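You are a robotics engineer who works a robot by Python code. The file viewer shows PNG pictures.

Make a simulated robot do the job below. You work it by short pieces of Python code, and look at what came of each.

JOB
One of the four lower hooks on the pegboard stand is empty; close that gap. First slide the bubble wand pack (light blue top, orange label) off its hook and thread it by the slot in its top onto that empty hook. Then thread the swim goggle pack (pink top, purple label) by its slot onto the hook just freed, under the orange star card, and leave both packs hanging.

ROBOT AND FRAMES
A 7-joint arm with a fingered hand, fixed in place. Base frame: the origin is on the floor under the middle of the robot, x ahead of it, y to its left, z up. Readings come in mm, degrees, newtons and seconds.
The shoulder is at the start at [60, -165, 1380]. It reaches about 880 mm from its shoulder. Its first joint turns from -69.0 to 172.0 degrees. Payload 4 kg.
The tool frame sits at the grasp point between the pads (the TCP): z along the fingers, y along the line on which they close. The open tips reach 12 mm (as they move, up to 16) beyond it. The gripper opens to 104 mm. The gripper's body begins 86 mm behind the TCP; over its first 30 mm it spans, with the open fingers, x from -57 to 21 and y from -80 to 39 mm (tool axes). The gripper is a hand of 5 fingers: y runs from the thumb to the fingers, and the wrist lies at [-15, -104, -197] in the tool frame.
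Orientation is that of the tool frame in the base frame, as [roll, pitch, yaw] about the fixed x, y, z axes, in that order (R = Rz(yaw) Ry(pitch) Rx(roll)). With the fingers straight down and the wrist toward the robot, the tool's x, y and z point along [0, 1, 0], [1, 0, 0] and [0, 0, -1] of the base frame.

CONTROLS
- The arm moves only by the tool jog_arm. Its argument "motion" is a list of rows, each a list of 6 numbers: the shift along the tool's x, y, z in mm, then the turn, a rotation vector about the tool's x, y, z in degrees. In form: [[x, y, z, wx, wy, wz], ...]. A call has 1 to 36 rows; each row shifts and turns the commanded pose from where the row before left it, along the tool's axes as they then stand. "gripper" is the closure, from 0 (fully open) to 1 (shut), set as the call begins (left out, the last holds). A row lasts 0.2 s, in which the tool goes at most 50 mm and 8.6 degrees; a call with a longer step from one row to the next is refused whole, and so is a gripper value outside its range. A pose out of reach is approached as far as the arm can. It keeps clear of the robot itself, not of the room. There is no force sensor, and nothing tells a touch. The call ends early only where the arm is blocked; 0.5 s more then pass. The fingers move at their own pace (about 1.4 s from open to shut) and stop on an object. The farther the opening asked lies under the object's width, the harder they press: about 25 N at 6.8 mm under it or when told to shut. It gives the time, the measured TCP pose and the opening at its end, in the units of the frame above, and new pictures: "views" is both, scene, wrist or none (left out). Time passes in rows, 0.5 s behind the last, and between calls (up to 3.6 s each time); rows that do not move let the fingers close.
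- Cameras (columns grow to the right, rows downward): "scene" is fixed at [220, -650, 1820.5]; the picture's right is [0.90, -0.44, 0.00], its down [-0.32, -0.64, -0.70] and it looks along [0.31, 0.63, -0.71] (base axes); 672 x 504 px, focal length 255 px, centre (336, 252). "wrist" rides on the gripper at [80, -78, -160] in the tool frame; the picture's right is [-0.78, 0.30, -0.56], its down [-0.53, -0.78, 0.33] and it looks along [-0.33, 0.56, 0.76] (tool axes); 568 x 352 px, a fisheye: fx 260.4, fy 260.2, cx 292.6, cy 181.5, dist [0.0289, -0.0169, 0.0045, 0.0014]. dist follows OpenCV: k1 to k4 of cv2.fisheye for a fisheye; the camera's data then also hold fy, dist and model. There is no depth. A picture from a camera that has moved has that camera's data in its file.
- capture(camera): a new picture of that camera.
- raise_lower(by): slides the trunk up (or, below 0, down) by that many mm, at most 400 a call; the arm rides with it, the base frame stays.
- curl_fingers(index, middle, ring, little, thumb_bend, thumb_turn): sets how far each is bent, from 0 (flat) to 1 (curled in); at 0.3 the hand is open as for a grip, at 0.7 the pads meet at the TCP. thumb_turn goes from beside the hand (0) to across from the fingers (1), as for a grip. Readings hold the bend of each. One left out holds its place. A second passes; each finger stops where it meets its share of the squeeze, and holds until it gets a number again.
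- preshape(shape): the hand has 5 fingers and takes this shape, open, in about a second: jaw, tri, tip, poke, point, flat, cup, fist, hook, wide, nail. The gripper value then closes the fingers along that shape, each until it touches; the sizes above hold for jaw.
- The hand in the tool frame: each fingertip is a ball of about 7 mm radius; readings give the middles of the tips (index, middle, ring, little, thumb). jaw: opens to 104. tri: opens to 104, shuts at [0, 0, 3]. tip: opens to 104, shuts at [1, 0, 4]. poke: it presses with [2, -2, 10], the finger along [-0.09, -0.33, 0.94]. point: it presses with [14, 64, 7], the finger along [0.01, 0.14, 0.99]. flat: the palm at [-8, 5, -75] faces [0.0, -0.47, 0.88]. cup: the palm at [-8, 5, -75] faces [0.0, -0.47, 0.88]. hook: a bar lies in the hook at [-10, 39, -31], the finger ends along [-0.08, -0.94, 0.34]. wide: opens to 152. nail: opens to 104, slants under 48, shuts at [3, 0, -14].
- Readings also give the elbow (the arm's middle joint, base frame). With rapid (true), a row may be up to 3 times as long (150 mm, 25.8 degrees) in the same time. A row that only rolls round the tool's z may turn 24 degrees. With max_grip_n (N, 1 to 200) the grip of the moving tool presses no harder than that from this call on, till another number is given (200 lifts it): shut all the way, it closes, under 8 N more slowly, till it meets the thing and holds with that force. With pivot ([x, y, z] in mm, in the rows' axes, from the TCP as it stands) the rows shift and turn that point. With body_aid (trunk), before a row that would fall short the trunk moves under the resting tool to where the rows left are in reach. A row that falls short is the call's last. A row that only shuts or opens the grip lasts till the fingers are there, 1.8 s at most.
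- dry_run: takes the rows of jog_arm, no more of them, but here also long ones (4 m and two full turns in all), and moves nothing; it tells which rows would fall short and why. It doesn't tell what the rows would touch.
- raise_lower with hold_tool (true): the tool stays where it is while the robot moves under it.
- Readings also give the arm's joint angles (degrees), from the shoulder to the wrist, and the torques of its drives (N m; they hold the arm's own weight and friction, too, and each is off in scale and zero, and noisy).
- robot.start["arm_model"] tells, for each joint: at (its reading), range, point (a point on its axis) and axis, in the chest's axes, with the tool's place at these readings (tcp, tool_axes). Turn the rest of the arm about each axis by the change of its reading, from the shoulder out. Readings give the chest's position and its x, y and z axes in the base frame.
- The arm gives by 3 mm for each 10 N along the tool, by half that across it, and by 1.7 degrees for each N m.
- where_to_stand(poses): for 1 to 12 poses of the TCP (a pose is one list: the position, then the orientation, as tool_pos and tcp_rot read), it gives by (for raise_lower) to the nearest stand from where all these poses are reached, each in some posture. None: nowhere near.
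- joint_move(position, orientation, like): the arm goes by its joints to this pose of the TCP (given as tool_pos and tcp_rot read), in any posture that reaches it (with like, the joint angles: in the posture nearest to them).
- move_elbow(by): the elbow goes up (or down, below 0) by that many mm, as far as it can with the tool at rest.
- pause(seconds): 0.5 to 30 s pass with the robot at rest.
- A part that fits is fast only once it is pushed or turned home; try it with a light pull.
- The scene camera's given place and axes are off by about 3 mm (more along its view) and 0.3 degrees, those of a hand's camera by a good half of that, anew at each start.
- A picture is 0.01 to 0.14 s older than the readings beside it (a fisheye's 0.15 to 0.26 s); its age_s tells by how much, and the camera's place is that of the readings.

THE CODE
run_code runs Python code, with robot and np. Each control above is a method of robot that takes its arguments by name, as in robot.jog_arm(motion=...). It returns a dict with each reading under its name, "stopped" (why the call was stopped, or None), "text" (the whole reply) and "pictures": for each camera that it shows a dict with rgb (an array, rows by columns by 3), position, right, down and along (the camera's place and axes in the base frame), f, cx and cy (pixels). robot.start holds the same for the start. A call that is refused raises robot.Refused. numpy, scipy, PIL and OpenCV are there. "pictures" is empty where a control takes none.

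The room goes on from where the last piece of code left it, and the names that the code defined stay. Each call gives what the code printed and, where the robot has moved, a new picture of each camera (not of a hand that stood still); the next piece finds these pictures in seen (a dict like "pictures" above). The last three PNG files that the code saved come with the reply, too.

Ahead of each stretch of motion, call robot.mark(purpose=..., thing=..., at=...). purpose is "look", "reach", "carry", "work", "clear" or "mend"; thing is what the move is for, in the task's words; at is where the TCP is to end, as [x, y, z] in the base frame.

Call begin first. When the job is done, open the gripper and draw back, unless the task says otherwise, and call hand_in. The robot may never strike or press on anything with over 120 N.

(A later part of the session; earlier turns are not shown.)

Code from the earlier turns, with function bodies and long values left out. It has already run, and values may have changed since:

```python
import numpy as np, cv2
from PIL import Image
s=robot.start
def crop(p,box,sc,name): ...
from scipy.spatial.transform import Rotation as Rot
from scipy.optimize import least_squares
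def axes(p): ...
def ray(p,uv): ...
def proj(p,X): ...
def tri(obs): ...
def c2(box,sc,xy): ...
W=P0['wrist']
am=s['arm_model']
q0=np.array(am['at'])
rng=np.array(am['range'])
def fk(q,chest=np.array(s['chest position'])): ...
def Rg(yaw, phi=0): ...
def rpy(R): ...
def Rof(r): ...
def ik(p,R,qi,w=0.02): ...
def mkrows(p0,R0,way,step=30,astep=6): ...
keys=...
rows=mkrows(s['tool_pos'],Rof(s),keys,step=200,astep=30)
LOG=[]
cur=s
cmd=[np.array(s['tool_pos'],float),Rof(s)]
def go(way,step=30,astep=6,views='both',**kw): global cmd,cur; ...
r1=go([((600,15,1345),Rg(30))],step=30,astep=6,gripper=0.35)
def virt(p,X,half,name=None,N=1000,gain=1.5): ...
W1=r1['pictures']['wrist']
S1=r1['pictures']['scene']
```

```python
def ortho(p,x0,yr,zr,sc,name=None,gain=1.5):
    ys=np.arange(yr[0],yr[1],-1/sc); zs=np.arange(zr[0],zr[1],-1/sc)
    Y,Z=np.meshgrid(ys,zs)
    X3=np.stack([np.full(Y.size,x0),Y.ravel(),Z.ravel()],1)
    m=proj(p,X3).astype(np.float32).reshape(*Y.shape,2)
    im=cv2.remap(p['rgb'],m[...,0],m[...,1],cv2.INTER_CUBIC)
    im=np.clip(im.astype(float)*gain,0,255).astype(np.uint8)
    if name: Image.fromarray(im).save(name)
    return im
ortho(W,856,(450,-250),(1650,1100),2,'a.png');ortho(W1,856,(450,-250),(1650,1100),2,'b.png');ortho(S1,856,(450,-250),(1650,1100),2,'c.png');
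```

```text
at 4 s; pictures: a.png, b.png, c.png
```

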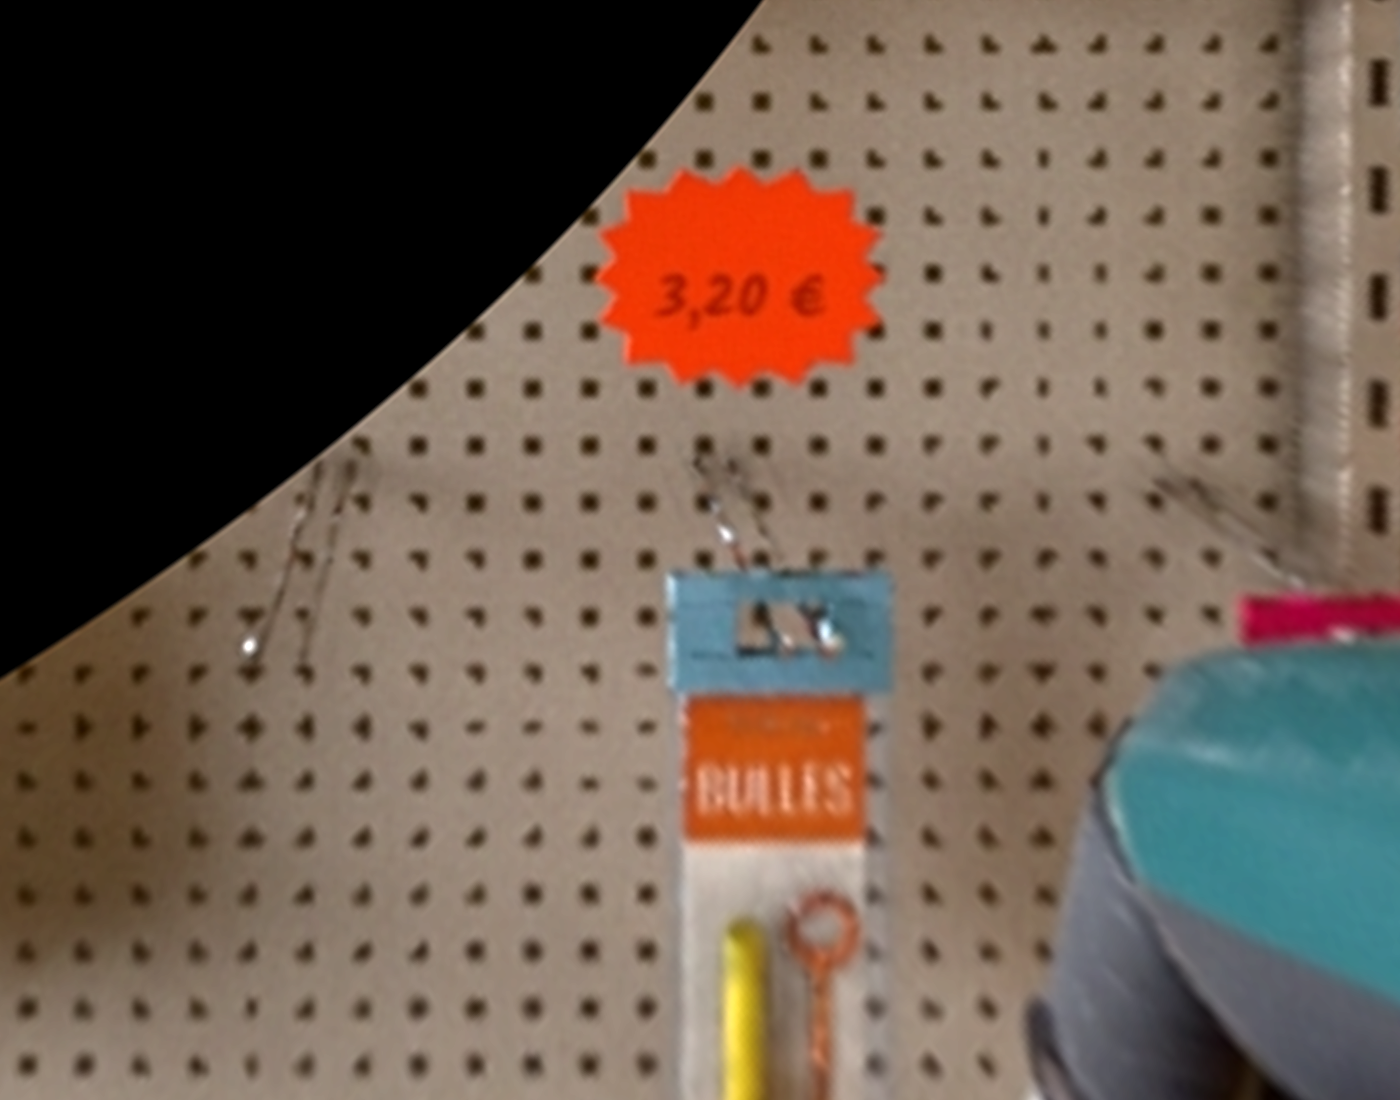

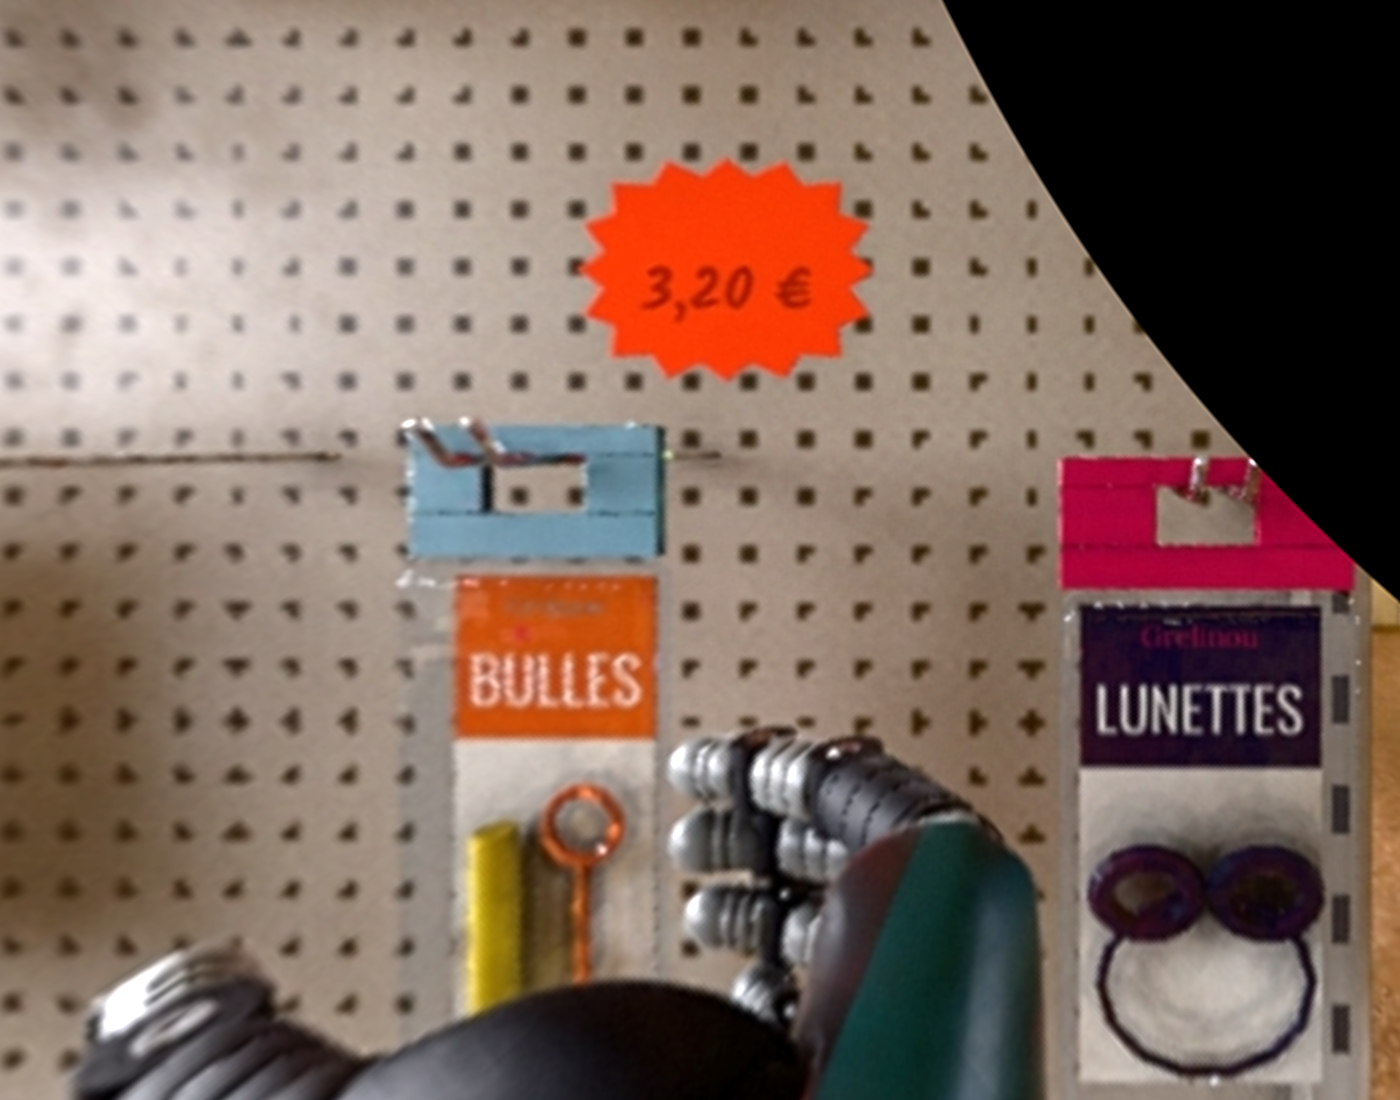

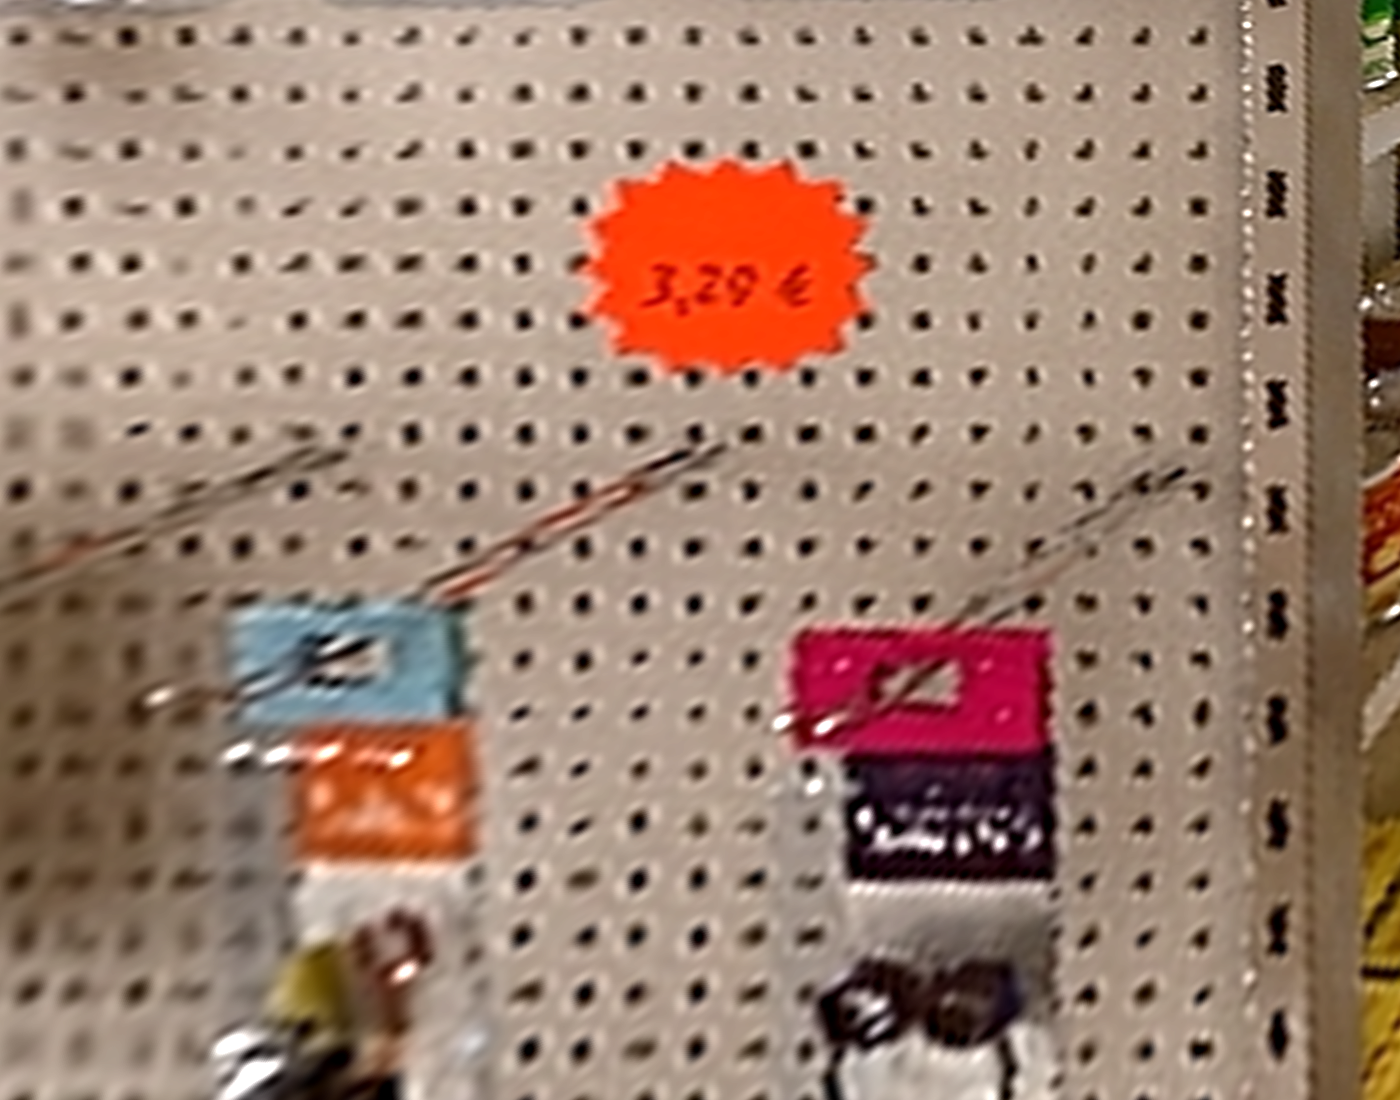

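```python
from scipy import ndimage as ndi
def holes(p,x0=856,yr=(450,-200),zr=(1650,1150),off=(0,0)):
    sc=2; im=ortho(p,x0,yr,zr,sc,gain=1).astype(float); g=im.mean(2)
    bg=ndi.median_filter(g[::3,::3],size=15); bg=cv2.resize(bg,(g.shape[1],g.shape[0]))
    rel=1-ndi.gaussian_filter(g,1.0)/np.maximum(bg,1)
    out={}
    for i in range(-12,11):
        for j in range(-10,8):
            y=104.3+28.6*(-i)+off[0]; z=1430.5+28.6*j+off[1]
            u=int(round((yr[0]-y)*sc)); v=int(round((zr[0]-z)*sc))
            if u<25 or v<25 or u>=g.shape[1]-25 or v>=g.shape[0]-25: continue
            w=rel[v-24:v+25,u-24:u+25]; c=im[v-24:v+25,u-24:u+25]
            ring=np.ones((49,49),bool); ring[6:-6,6:-6]=False
            m=c[ring].mean(0)
            if m.mean()<45 or not(1.05<m[0]/m[1]<1.35 and 1.03<m[1]/m[2]<1.4): continue
            if np.abs(w[ring]).max()>0.13 or w.max()<0.3: continue
            ww=np.clip(w-0.3*w.max(),0,None); cy,cx=ndi.center_of_mass(ww)
            X=(x0,yr[0]-(u-24+cx)/sc,zr[0]-(v-24+cy)/sc)
            out[(i,j)]=proj(p,X)
    return out
def toolpose(r): return np.array(r['tool_pos'],float),Rof(r)
views=[('w',W,holes(W,off=(-6,-3))),('w',W1,holes(W1)),('s',S1,holes(S1,off=(-1,2)))]
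print([len(v[2]) for v in views])
def corr(p,d):
    q=dict(p); A=axes(p)
    q['position']=np.array(p['position'],float)+A@d[:3]
    B=A@Rot.from_rotvec(np.radians(d[3:6])).as_matrix()
    q['right'],q['down'],q['along']=B.T; return q
def bundle(views,verbose=True):
    keys=sorted({k for v in views for k in v[2]})
    def f(x,ret=False):
        x0,y0,z0,py,pz,yaw=x[:6]; res=[]
        per=[]
        for n,(t,p,h) in enumerate(views):
            ks=np.array(list(h.keys())); uv=np.array(list(h.values()))
            Y=y0-py*ks[:,0]; X=np.stack([x0+np.radians(yaw)*(Y-100),Y,z0+pz*ks[:,1]],1)
            pc=corr(corr(p,x[6:12] if t=='w' else x[12:18]),x[18+6*n:24+6*n])
            e=(proj(pc,X)-uv); per.append(np.sqrt((e**2).mean())); res.append(e.ravel()/0.7)
            res.append(x[18+6*n:24+6*n]/(np.array([.5,.5,.5,.08,.08,.08]) if t=='w' else 0.01))
        res+= [x[6:12]/np.array([2,2,2,.25,.25,.25]),x[12:18]/np.array([3,3,5,.3,.3,.3]),[yaw/0.5]]
        if ret: return per
        return np.concatenate(res)
    x=np.r_[856,104.3,1430.5,28.6,28.6,0,np.zeros(12+6*len(views))]
    r=least_squares(f,x,loss='soft_l1')
    if verbose:
        with np.printoptions(precision=2): print(r.x[:6],'\nw',r.x[6:12],'\ns',r.x[12:18],'\n',r.x[18:].reshape(-1,6),np.array(f(r.x,True)))
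    return r.x
BX=bundle(views)
def cal(n): 
    t,p,h=views[n]; return corr(corr(p,BX[6:12] if t=='w' else BX[12:18]),BX[18+6*n:24+6*n])
```

```text
[96, 137, 13]
[ 849.72  100.51 1431.76   28.05   28.07   -0.03] 
w [ 0.16 -2.77 -1.05 -0.17 -0.01 -0.01] 
s [-0.7   0.34  3.38 -0.1  -0.14  0.03] 
 [[-0.03 -0.05 -0.02  0.02 -0.03  0.08]
 [ 0.04 -0.06 -0.03 -0.03  0.02 -0.08]
 [-0.    0.    0.   -0.   -0.    0.  ]] [0.2  0.27 0.15]
at 4 s; pictures: none, as the robot has not moved
```

```python
C0,C1,CS=cal(0),cal(1),cal(2)
def grid(v,name,pts=None,step=100):
    im=v['rgb'].copy(); N=im.shape[0]
    if pts is not None:
        for q in np.atleast_2d(proj(v,pts)): cv2.circle(im,(int(round(q[0])),int(round(q[1]))),4,(0,255,0),1)
    Image.fromarray(im).save(name)
v0b=virt(C0,(715,95,1410),60,'a.png',gain=1.8); v1b=virt(C1,(715,95,1410),60,'b.png'); vsb=virt(CS,(715,95,1410),60,'c.png')
```

```text
at 4 s; pictures: a.png, b.png, c.png
```

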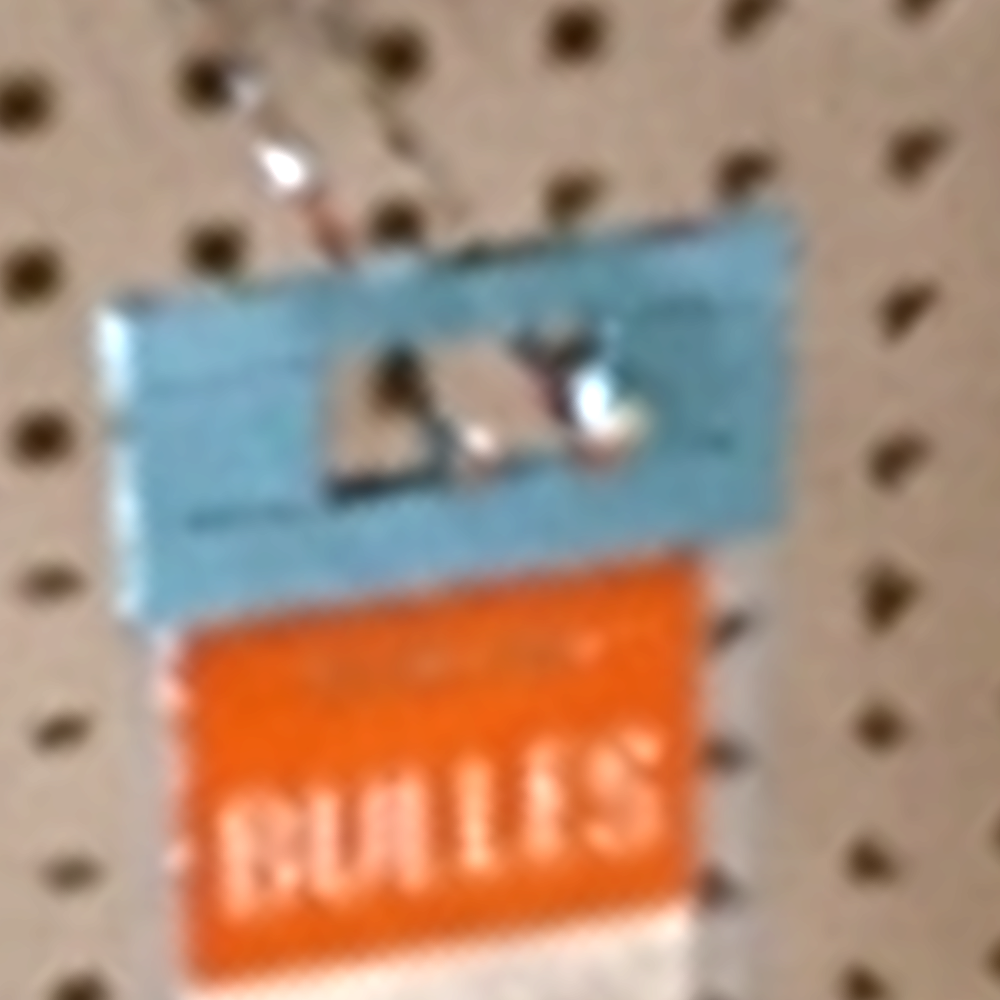

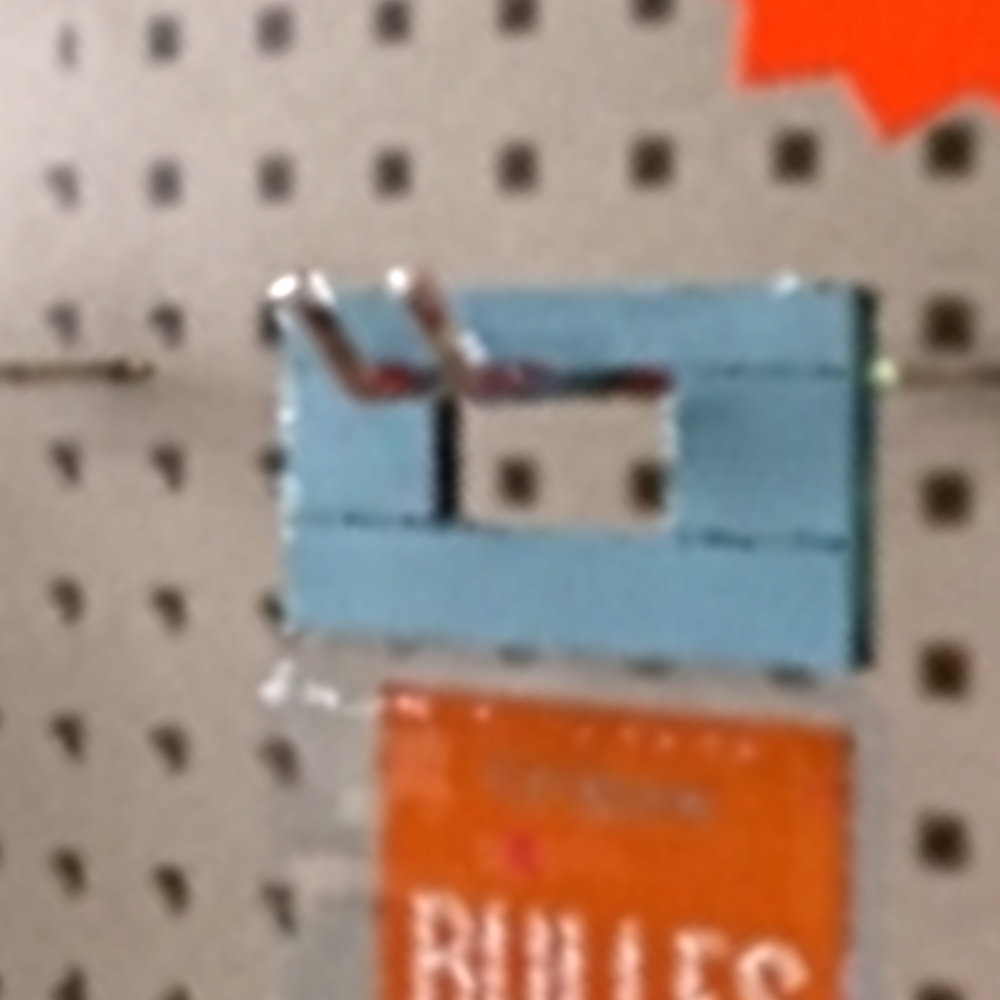

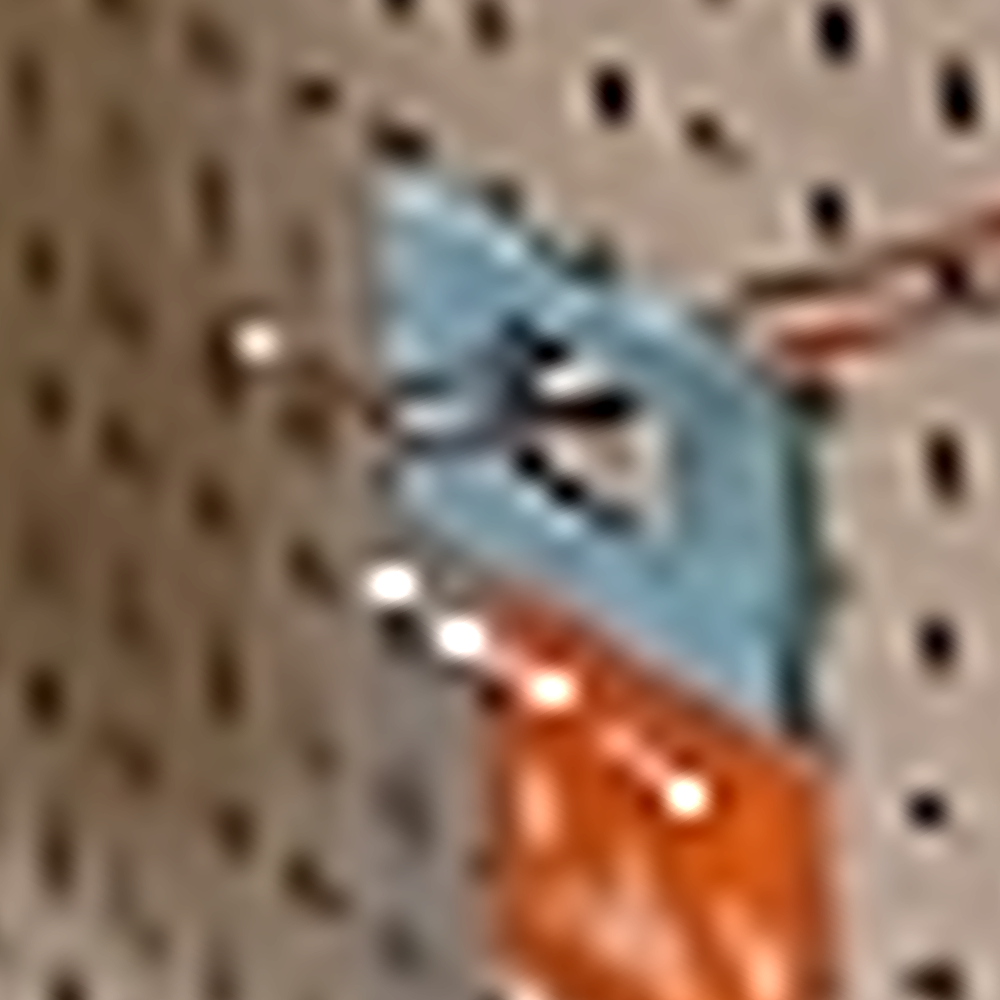

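```python
v0e=virt(C0,(715,282,1425),60,'a.png',gain=1.8); v1e=virt(C1,(715,282,1425),60,'b.png'); vse=virt(CS,(715,282,1425),60,'c.png')
```

```text
at 4 s; pictures: a.png, b.png, c.png
```

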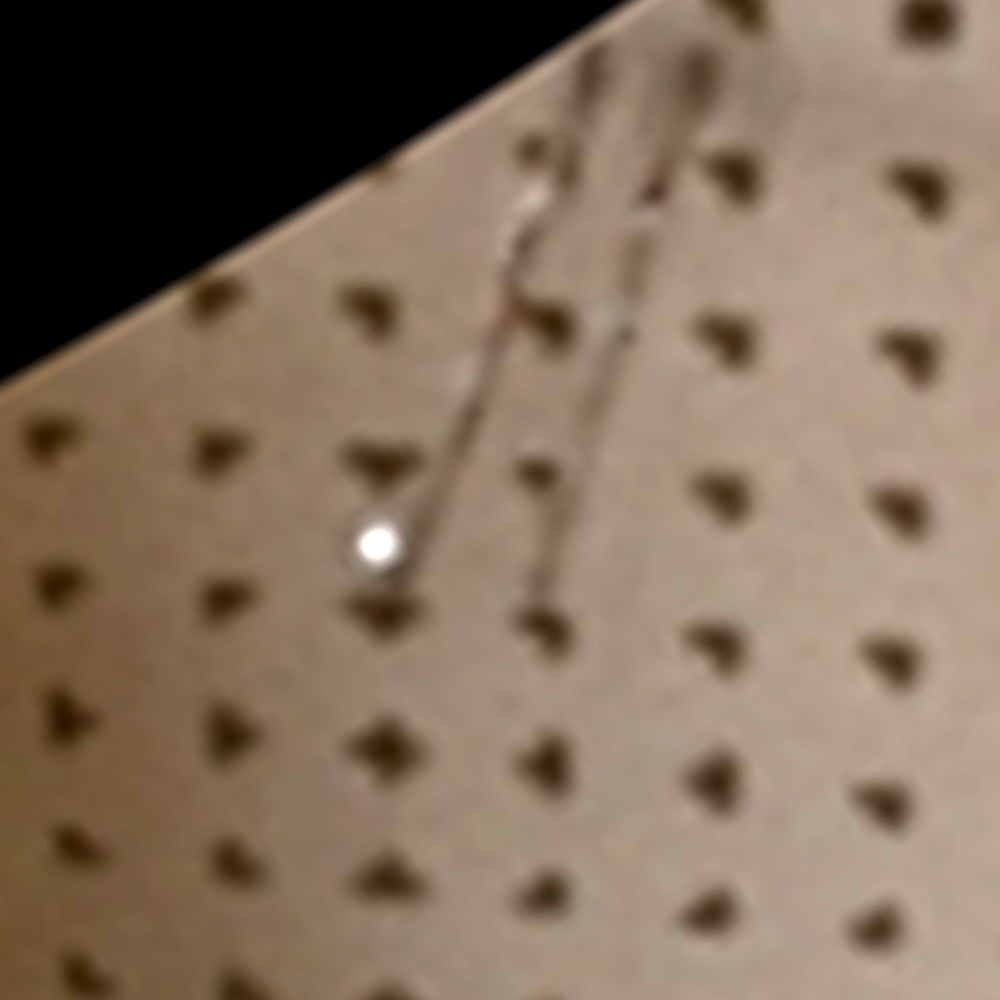

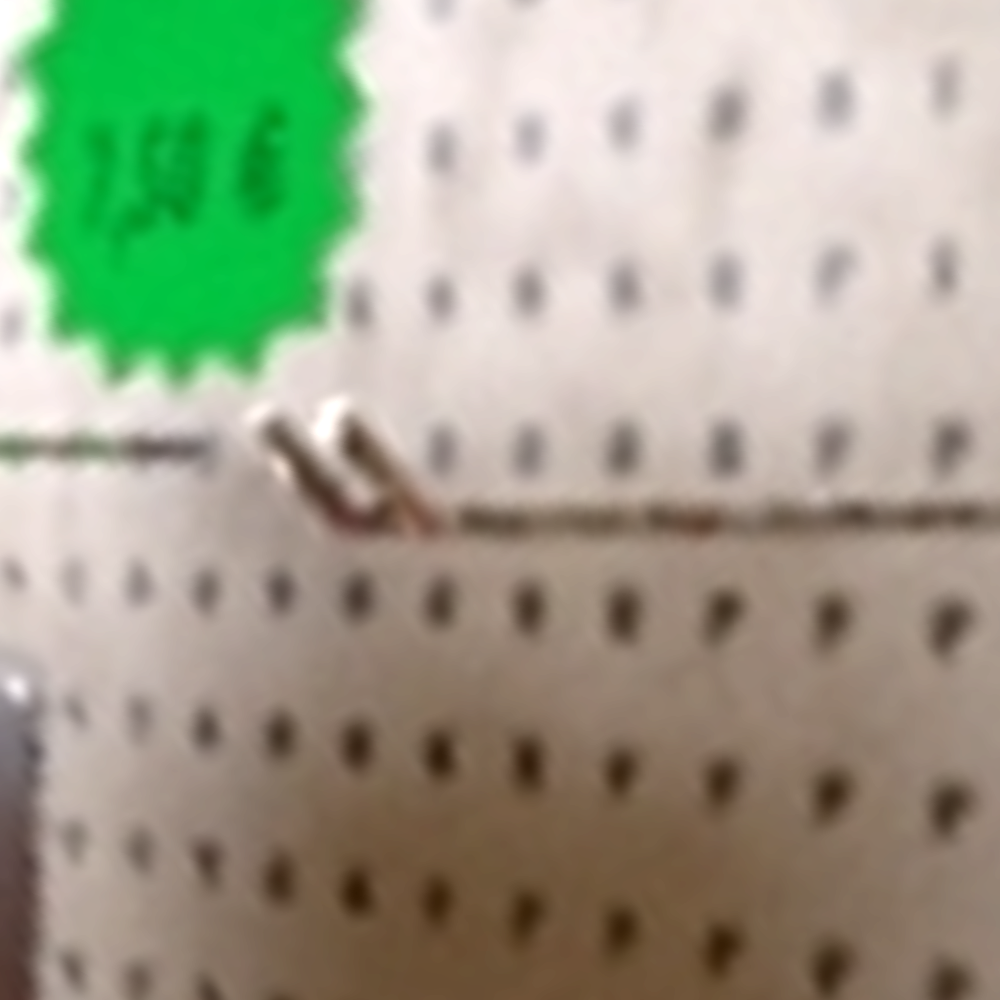

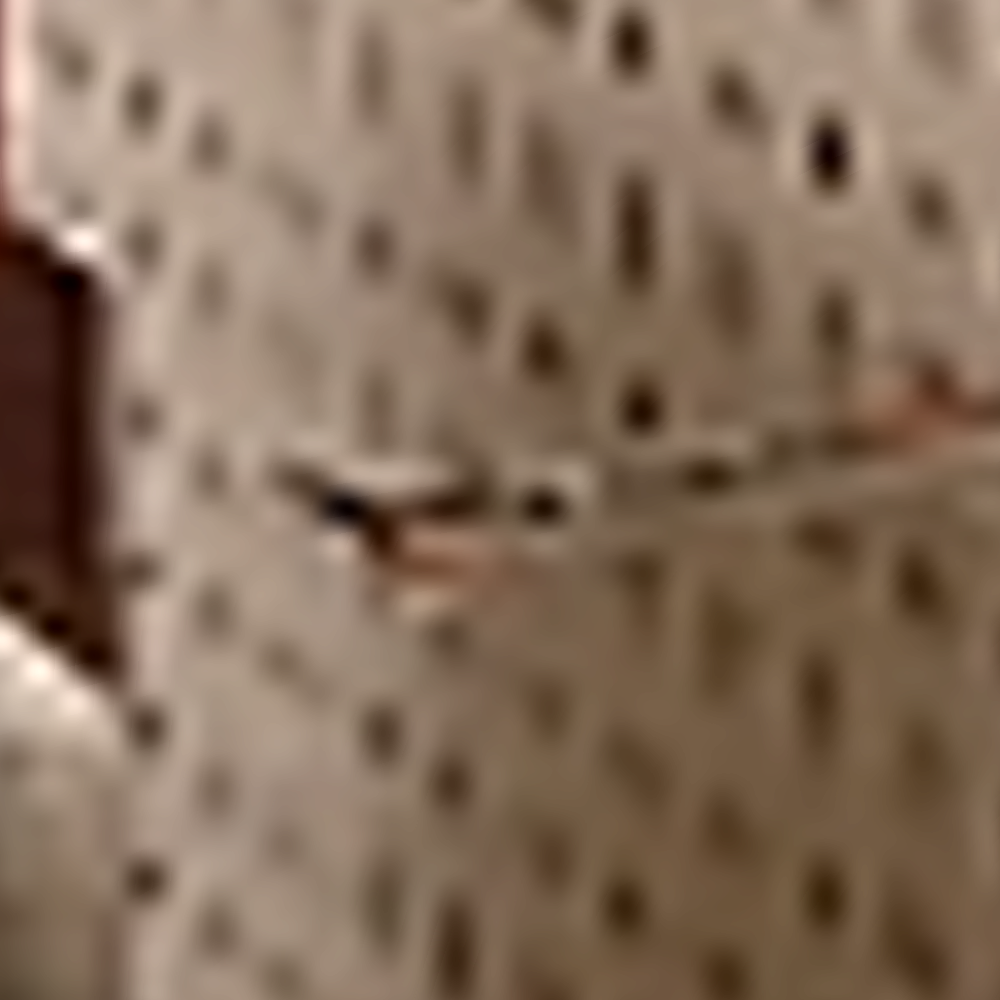

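```python
def T(n,*obs):
    X,e=tri(obs); print(n,X,e); return X
def onx(p,uv,x):
    o,d=ray(p,uv); return o+d*(x-o[0])/d[0]
T('hdr TL',(v0b,(108,322)),(v1b,(282,292)))
T('hdr TR',(v0b,(803,235)),(v1b,(853,287)))
T('hdr BR',(v0b,(785,530)),(v1b,(850,677)))
T('hdr BL',(v0b,(135,637)),(v1b,(285,630)))
T('slot BL',(v0b,(328,505)),(v1b,(432,524)))
T('slot TL',(v0b,(322,358)),(v1b,(432,372)))
T('lab TL',(v0b,(182,640)),(v1b,(382,682)))
T('mid bendL',(v0b,(470,465)),(v1b,(362,386)))
T('mid bendR',(v0b,(595,450)),(v1b,(470,385)))
T('mid tipL',(v0b,(485,435)),(v1b,(297,285)))
T('mid tipR',(v0b,(620,410)),(v1b,(408,278)))
T('e tipL',(v0e,(378,548)),(v1e,(265,420)))
T('e bendL',(v0e,(402,585)),(v1e,(350,522)))
T('e bendR',(v0e,(540,595)),(v1e,(425,522)))
for uv in [(595,55),(700,65)]: print('e base',onx(v0e,uv,849.7))
print('slot on x=723',[onx(v1b,uv,723) for uv in [(432,372),(680,372),(680,540),(432,524)]])
print('box left', onx(v1b,(270,690),716), 'box right',onx(v1b,(890,720),736))
vp=virt(C1,(725,-135,1340),150,'a.png'); vq=virt(C1,(725,95,1320),150,'b.png'); vr=virt(CS,(725,-135,1320),150,'c.png')
```

```text
hdr TL [ 727.2  139.  1435.2] [array([ 0.9, -2.6]), array([-1.4,  1.9])]
hdr TR [ 725.3   53.5 1434.9] [array([ 1.4, -2.9]), array([-2.1,  2.8])]
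hdr BR [ 727.1   53.9 1390.7] [array([-1.2,  3.1]), array([ 2.2, -3. ])]
hdr BL [ 726.8  138.1 1390.6] [array([-0.3,  1.1]), array([ 0.6, -0.9])]
slot BL [ 726.4  113.5 1405.7] [array([-0.1,  0.2]), array([ 0.1, -0.2])]
slot TL [ 727.2  113.7 1425.4] [array([-1.4,  3.7]), array([ 2.2, -3. ])]
lab TL [ 737.1  130.1 1382.7] [array([ 0.8, -2.9]), array([-1.7,  2.2])]
mid bendL [ 699.6  103.3 1424.5] [array([-2.3,  6.4]), array([ 4. , -5.4])]
mid bendR [ 699.6   88.2 1424.4] [array([-1. ,  2.7]), array([ 1.8, -2.4])]
mid tipL [ 688.6  104.5 1435.6] [array([-0.6,  1.7]), array([ 1.1, -1.4])]
mid tipR [ 688.6   88.8 1436.2] [array([-0.7,  1.7]), array([ 1.1, -1.5])]
e tipL [ 687.4  291.3 1434.3] [array([ 1. , -2.1]), array([-1.5,  1.7])]
e bendL [ 699.1  290.9 1422.2] [array([ 1. , -2.1]), array([-1.5,  1.7])]
e bendR [ 698.9  274.5 1422.5] [array([ 0.6, -1.2]), array([-0.9,  1. ])]
e base [ 849.7  290.3 1421.9]
e base [ 849.7  274.5 1421.4]
slot on x=723 [array([ 723. ,  111. , 1425.1]), array([ 723. ,   74.7, 1425.4]), array([ 723. ,   74.6, 1405.6]), array([ 723.,  111., 1406.])]
box left [ 716.   131.8 1384.1] box right [ 736.    53.5 1384.4]
at 4 s; pictures: a.png, b.png, c.png
```

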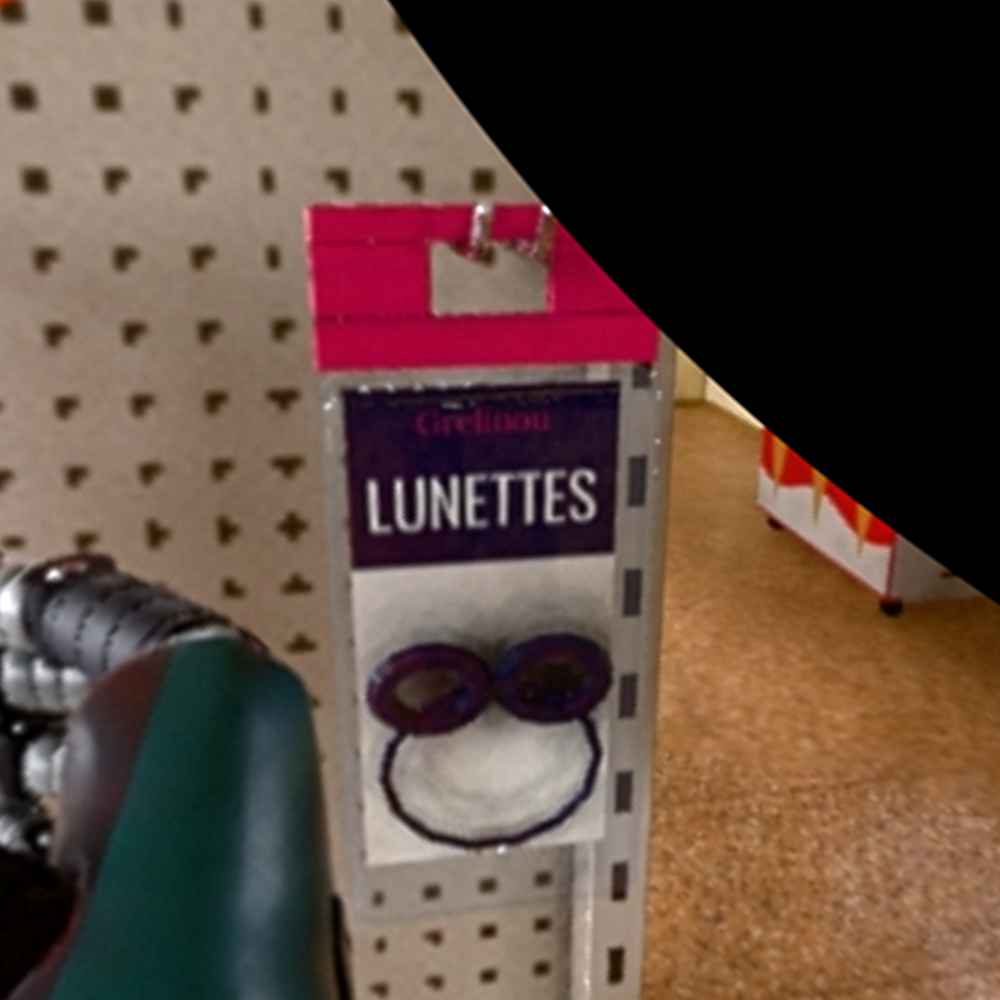

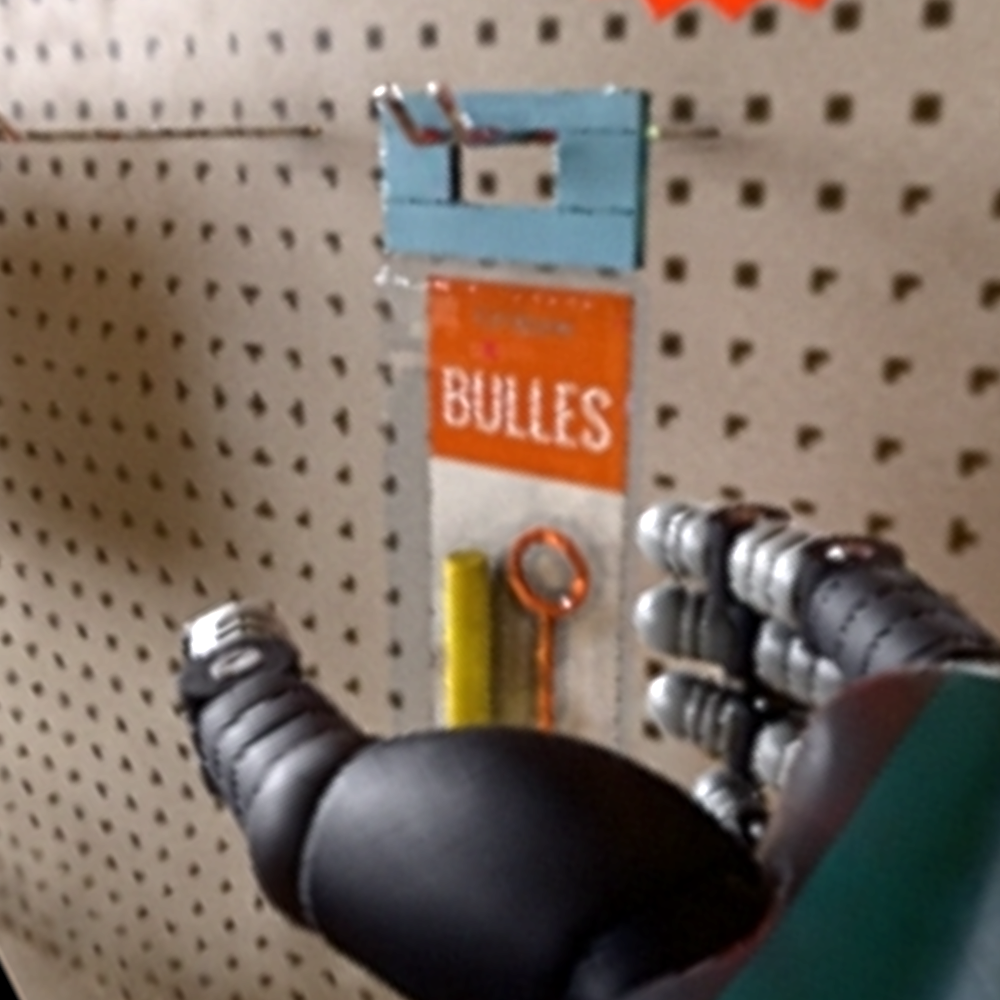

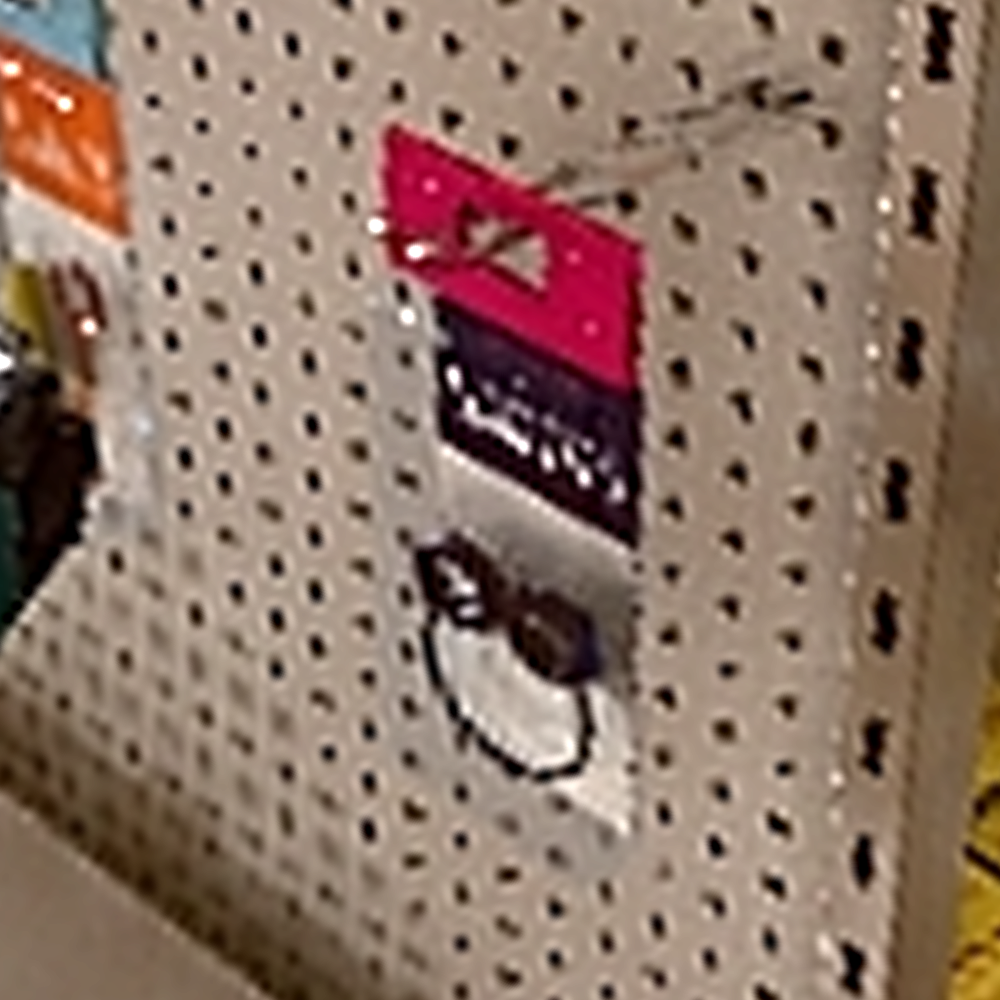

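```python
way=[((714,44,1345),Rg(27)),((728.5,80,1345),Rg(10))]
d=robot.dry_run(motion=mkrows(cmd[0],cmd[1],way,20,4)); print(d['text'])
if 'every row is in reach' in d['text']:
    robot.mark(purpose='reach',thing='bubble wand pack',at=[728.5,80,1345])
    r2=go(way,step=20,astep=4)
```

```text
every row is in reach
fingertips at the last pose, as now bent (base frame): [[769.0, 78.0, 1352.0], [769.0, 78.0, 1335.0], [769.0, 74.0, 1319.0], [768.0, 61.0, 1304.0], [687.0, 92.0, 1346.0]]
time_s: 7.2
tool_pos: [728.4, 81.0, 1345.6]
tcp_rot: [69.7, -89.7, -169.7]
opening: 70.1
shape: jaw
bend: [0.44, 0.44, 0.44, 0.44, 0.43, 0.99]
fingertips: [[6.0, 41.0, 4.2], [-10.9, 41.4, 4.0], [-27.0, 41.9, 0.3], [-42.1, 43.8, -13.1], [0.6, -41.5, 2.7]]
joint angles: [77.1, 29.7, -77.3, 79.3, 24.7, -6.1, 142.6]
joint torques: [21.78, -0.98, 6.81, 1.45, -0.16, 0.72, 0.1]
elbow: [357.6, -315.8, 1314.5]
joints allow a turn about the tool's z of: [20.0, -80.0]
trunk travel left (down, up): [-875.0, 35.0]
chest position: [4.5, -3.5, 1377.9]
chest axes: [[1.0, 0.0, -0.0032], [0.0, 1.0, 0.0022], [0.0032, -0.0022, 1.0]]
err [-0.1  1.   0.6] [ 0.1 -0.3 -0. ]
at 7 s; pictures: scene, wrist
```

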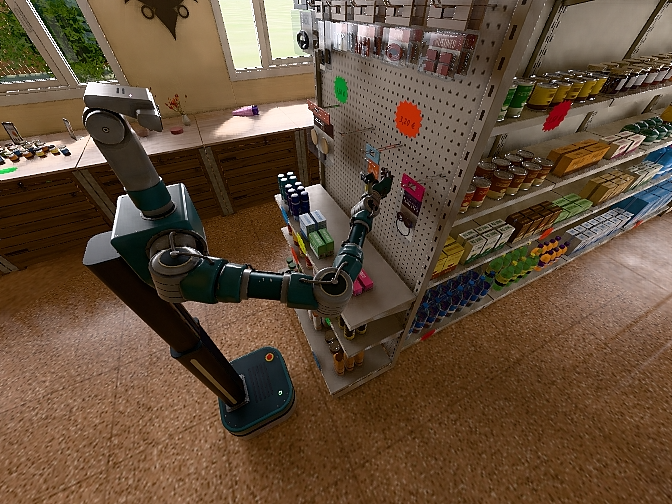

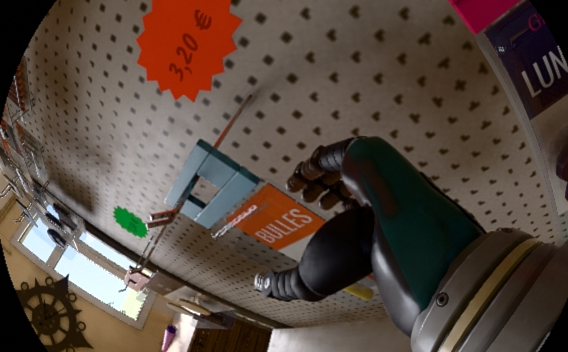

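```python
def addview(r):
    global BX
    p=r['pictures']['wrist']; pc=corr(p,BX[6:12])
    # detect holes with the corrected camera on the fitted grid
    h=holes2(pc); views.append(('w',p,h)); BX=bundle(views); print('holes',len(h))
    return cal(len(views)-1)
def holes2(p,yr=(560,-200),zr=(1650,1150)):
    x0,y0,z0,py,pz=BX[:5]
    sc=2; im=ortho(p,x0,yr,zr,sc,gain=1).astype(float); g=im.mean(2)
    bg=ndi.median_filter(g[::3,::3],size=15); bg=cv2.resize(bg,(g.shape[1],g.shape[0]))
    rel=1-ndi.gaussian_filter(g,1.0)/np.maximum(bg,1)
    out={}
    for i in range(-16,11):
        for j in range(-10,8):
            y=y0-py*i; z=z0+pz*j
            u=int(round((yr[0]-y)*sc)); v=int(round((zr[0]-z)*sc))
            if u<25 or v<25 or u>=g.shape[1]-25 or v>=g.shape[0]-25: continue
            w=rel[v-24:v+25,u-24:u+25]; c=im[v-24:v+25,u-24:u+25]
            ring=np.ones((49,49),bool); ring[6:-6,6:-6]=False
            m=c[ring].mean(0)
            if m.mean()<45 or not(1.05<m[0]/m[1]<1.35 and 1.03<m[1]/m[2]<1.4): continue
            if np.abs(w[ring]).max()>0.13 or w.max()<0.3: continue
            ww=np.clip(w-0.3*w.max(),0,None); cy,cx=ndi.center_of_mass(ww)
            out[(i,j)]=proj(p,(x0,yr[0]-(u-24+cx)/sc,zr[0]-(v-24+cy)/sc))
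    return out
C2=addview(r2); C0,C1,CS=cal(0),cal(1),cal(2)
def hookpts(yc,zc,xb=699.3):
    o=[]
    for y in (yc-8,yc+8): o+=[(xb-11.3,y,zc+12),(xb,y,zc),(xb+20,y,zc),(849.7,y,zc)]
    return o
def hdrpts(w=85):  # pack frame: origin at slot centre, mid-thickness; x back, y left, z up
    return np.array([(-2,w/2,19.6),(-2,-w/2,19.6),(-2,-w/2,-24.9),(-2,w/2,-24.9),(-2,18,10),(-2,-18,10),(-2,-18,-10),(-2,18,-10)])
v2=virt(C2,(720,95,1390),70)
grid(v2,'a.png',np.r_[hookpts(96,1423.9),hookpts(282.6,1422),hdrpts()+np.array([728.7,96,1415.5])])
```

```text
[ 852.92   99.45 1431.71   28.11   28.13    0.04] 
w [ 0.38 -3.77  0.33 -0.12  0.08  0.08] 
s [-0.01  0.54  2.26 -0.1  -0.03  0.09] 
 [[-0.01 -0.05 -0.02  0.01 -0.02  0.06]
 [ 0.1  -0.37 -0.14  0.01  0.02 -0.11]
 [-0.    0.    0.   -0.   -0.    0.  ]
 [-0.07  0.27  0.19 -0.03  0.01  0.02]] [0.2  0.27 0.15 0.34]
holes 68
at 7 s; pictures: a.png
```

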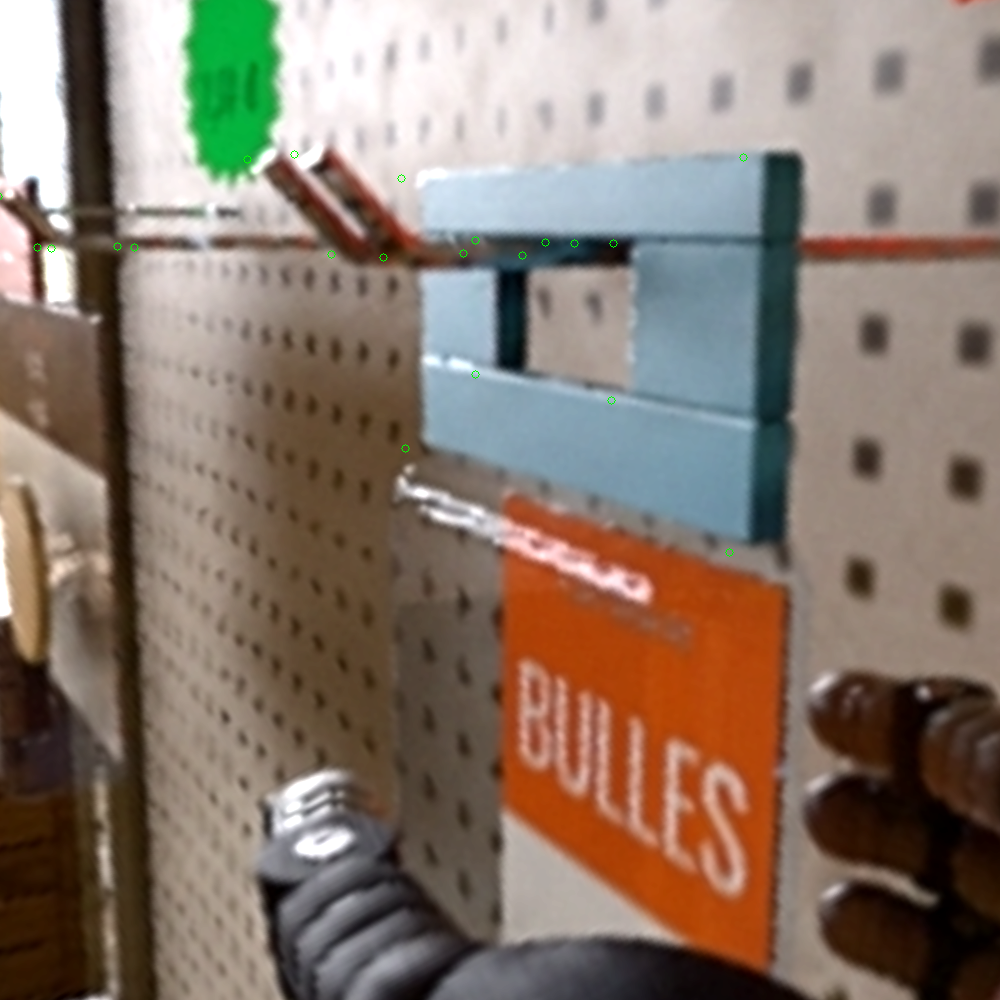

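```python
def src(v,uv):
    o,d=ray(v,uv); return proj(v['src'],o+d*300)
OBS={'hdr TL':[(0,v0b,(108,322)),(1,v1b,(282,292)),(3,v2,(418,176))],
'hdr TR':[(0,v0b,(803,235)),(1,v1b,(853,287)),(3,v2,(765,153))],
'hdr BR':[(0,v0b,(785,530)),(1,v1b,(850,677)),(3,v2,(750,543))],
'hdr BL':[(0,v0b,(135,637)),(1,v1b,(285,630)),(3,v2,(422,445))],
'slot BL':[(0,v0b,(328,505)),(1,v1b,(432,524)),(3,v2,(496,370))],
'slot TL':[(0,v0b,(322,358)),(1,v1b,(432,372)),(3,v2,(496,237))],
'slot BR':[(1,v1b,(680,540)),(3,v2,(633,393))],
'lab TL':[(0,v0b,(182,640)),(1,v1b,(382,682)),(3,v2,(503,492))],
'mid bendL':[(0,v0b,(470,465)),(1,v1b,(362,386)),(3,v2,(355,250))],
'mid bendR':[(0,v0b,(595,450)),(1,v1b,(470,385)),(3,v2,(408,253))],
'mid tipL':[(0,v0b,(485,435)),(1,v1b,(297,285)),(3,v2,(267,160))],
'mid tipR':[(0,v0b,(620,410)),(1,v1b,(408,278)),(3,v2,(315,155))],
'e tipL':[(0,v0e,(378,548)),(1,v1e,(265,420))],
'e bendL':[(0,v0e,(402,585)),(1,v1e,(350,522))],
'e bendR':[(0,v0e,(540,595)),(1,v1e,(425,522))],
'bag TL':[(1,v1b,(270,690)),(3,v2,(398,485))]}
def alltri():
    return {k:T(k,*[(cal(n),src(v,uv)) for n,v,uv in o]) for k,o in OBS.items()}
PT=alltri()
# fingertip check
pT,RT=toolpose(r2); tips=np.array(r2['fingertips'])@RT.T+pT
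v=virt(C2,(740,80,1335),70); grid(v,'a.png',tips)
```

```text
hdr TL [ 729.6  138.2 1435.3] [array([ 0.3, -0.1]), array([-0. ,  0.3]), array([0.3, 0.1])]
hdr TR [ 728.3   52.5 1435. ] [array([ 0.4, -0.2]), array([0.2, 0.1]), array([0.3, 1.1])]
hdr BR [ 729.5   53.1 1390.9] [array([-0.1,  0. ]), array([-0.4, -0.3]), array([0.6, 0.3])]
hdr BL [ 729.3  137.3 1390.7] [array([ 0., -0.]), array([-0.2, -0.1]), array([0.3, 0.1])]
slot BL [ 729.3  112.7 1405.7] [array([ 0.1, -0.1]), array([-0. , -0.1]), array([0.2, 0.5])]
slot TL [ 729.7  112.9 1425.6] [array([-0.1,  0. ]), array([-0.3, -0.3]), array([0.4, 0.3])]
slot BR [ 728.6   75.6 1405.9] [array([-0.5, -0.2]), array([0.9, 0.5])]
lab TL [ 740.2  129.3 1382.7] [array([ 0.3, -0.2]), array([0.1, 0.1]), array([0.3, 0.6])]
mid bendL [ 702.1  102.5 1424.4] [array([-0.4,  0.1]), array([-0.3, -0.6]), array([0.1, 0. ])]
mid bendR [ 702.3   87.4 1424.3] [array([-0.1,  0. ]), array([-0. , -0.3]), array([-0. ,  0.2])]
mid tipL [ 690.8  103.7 1435.7] [array([-0. ,  0.1]), array([-0.3, -0. ]), array([ 0.4, -0.1])]
mid tipR [ 690.9   88.  1436.1] [array([-0.1,  0.1]), array([-0.1,  0. ]), array([-0.1, -0.5])]
e tipL [ 690.3  290.7 1434.2] [array([ 0.2, -0.1]), array([0.1, 0.3])]
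e bendL [ 702.   290.3 1422.1] [array([ 0.2, -0.1]), array([0.1, 0.3])]
e bendR [ 701.8  273.9 1422.4] [array([ 0.2, -0.1]), array([0.1, 0.2])]
bag TL [ 723.9  135.6 1384. ] [array([-0.6, -0.2]), array([1. , 0.4])]
at 7 s; pictures: a.png
```

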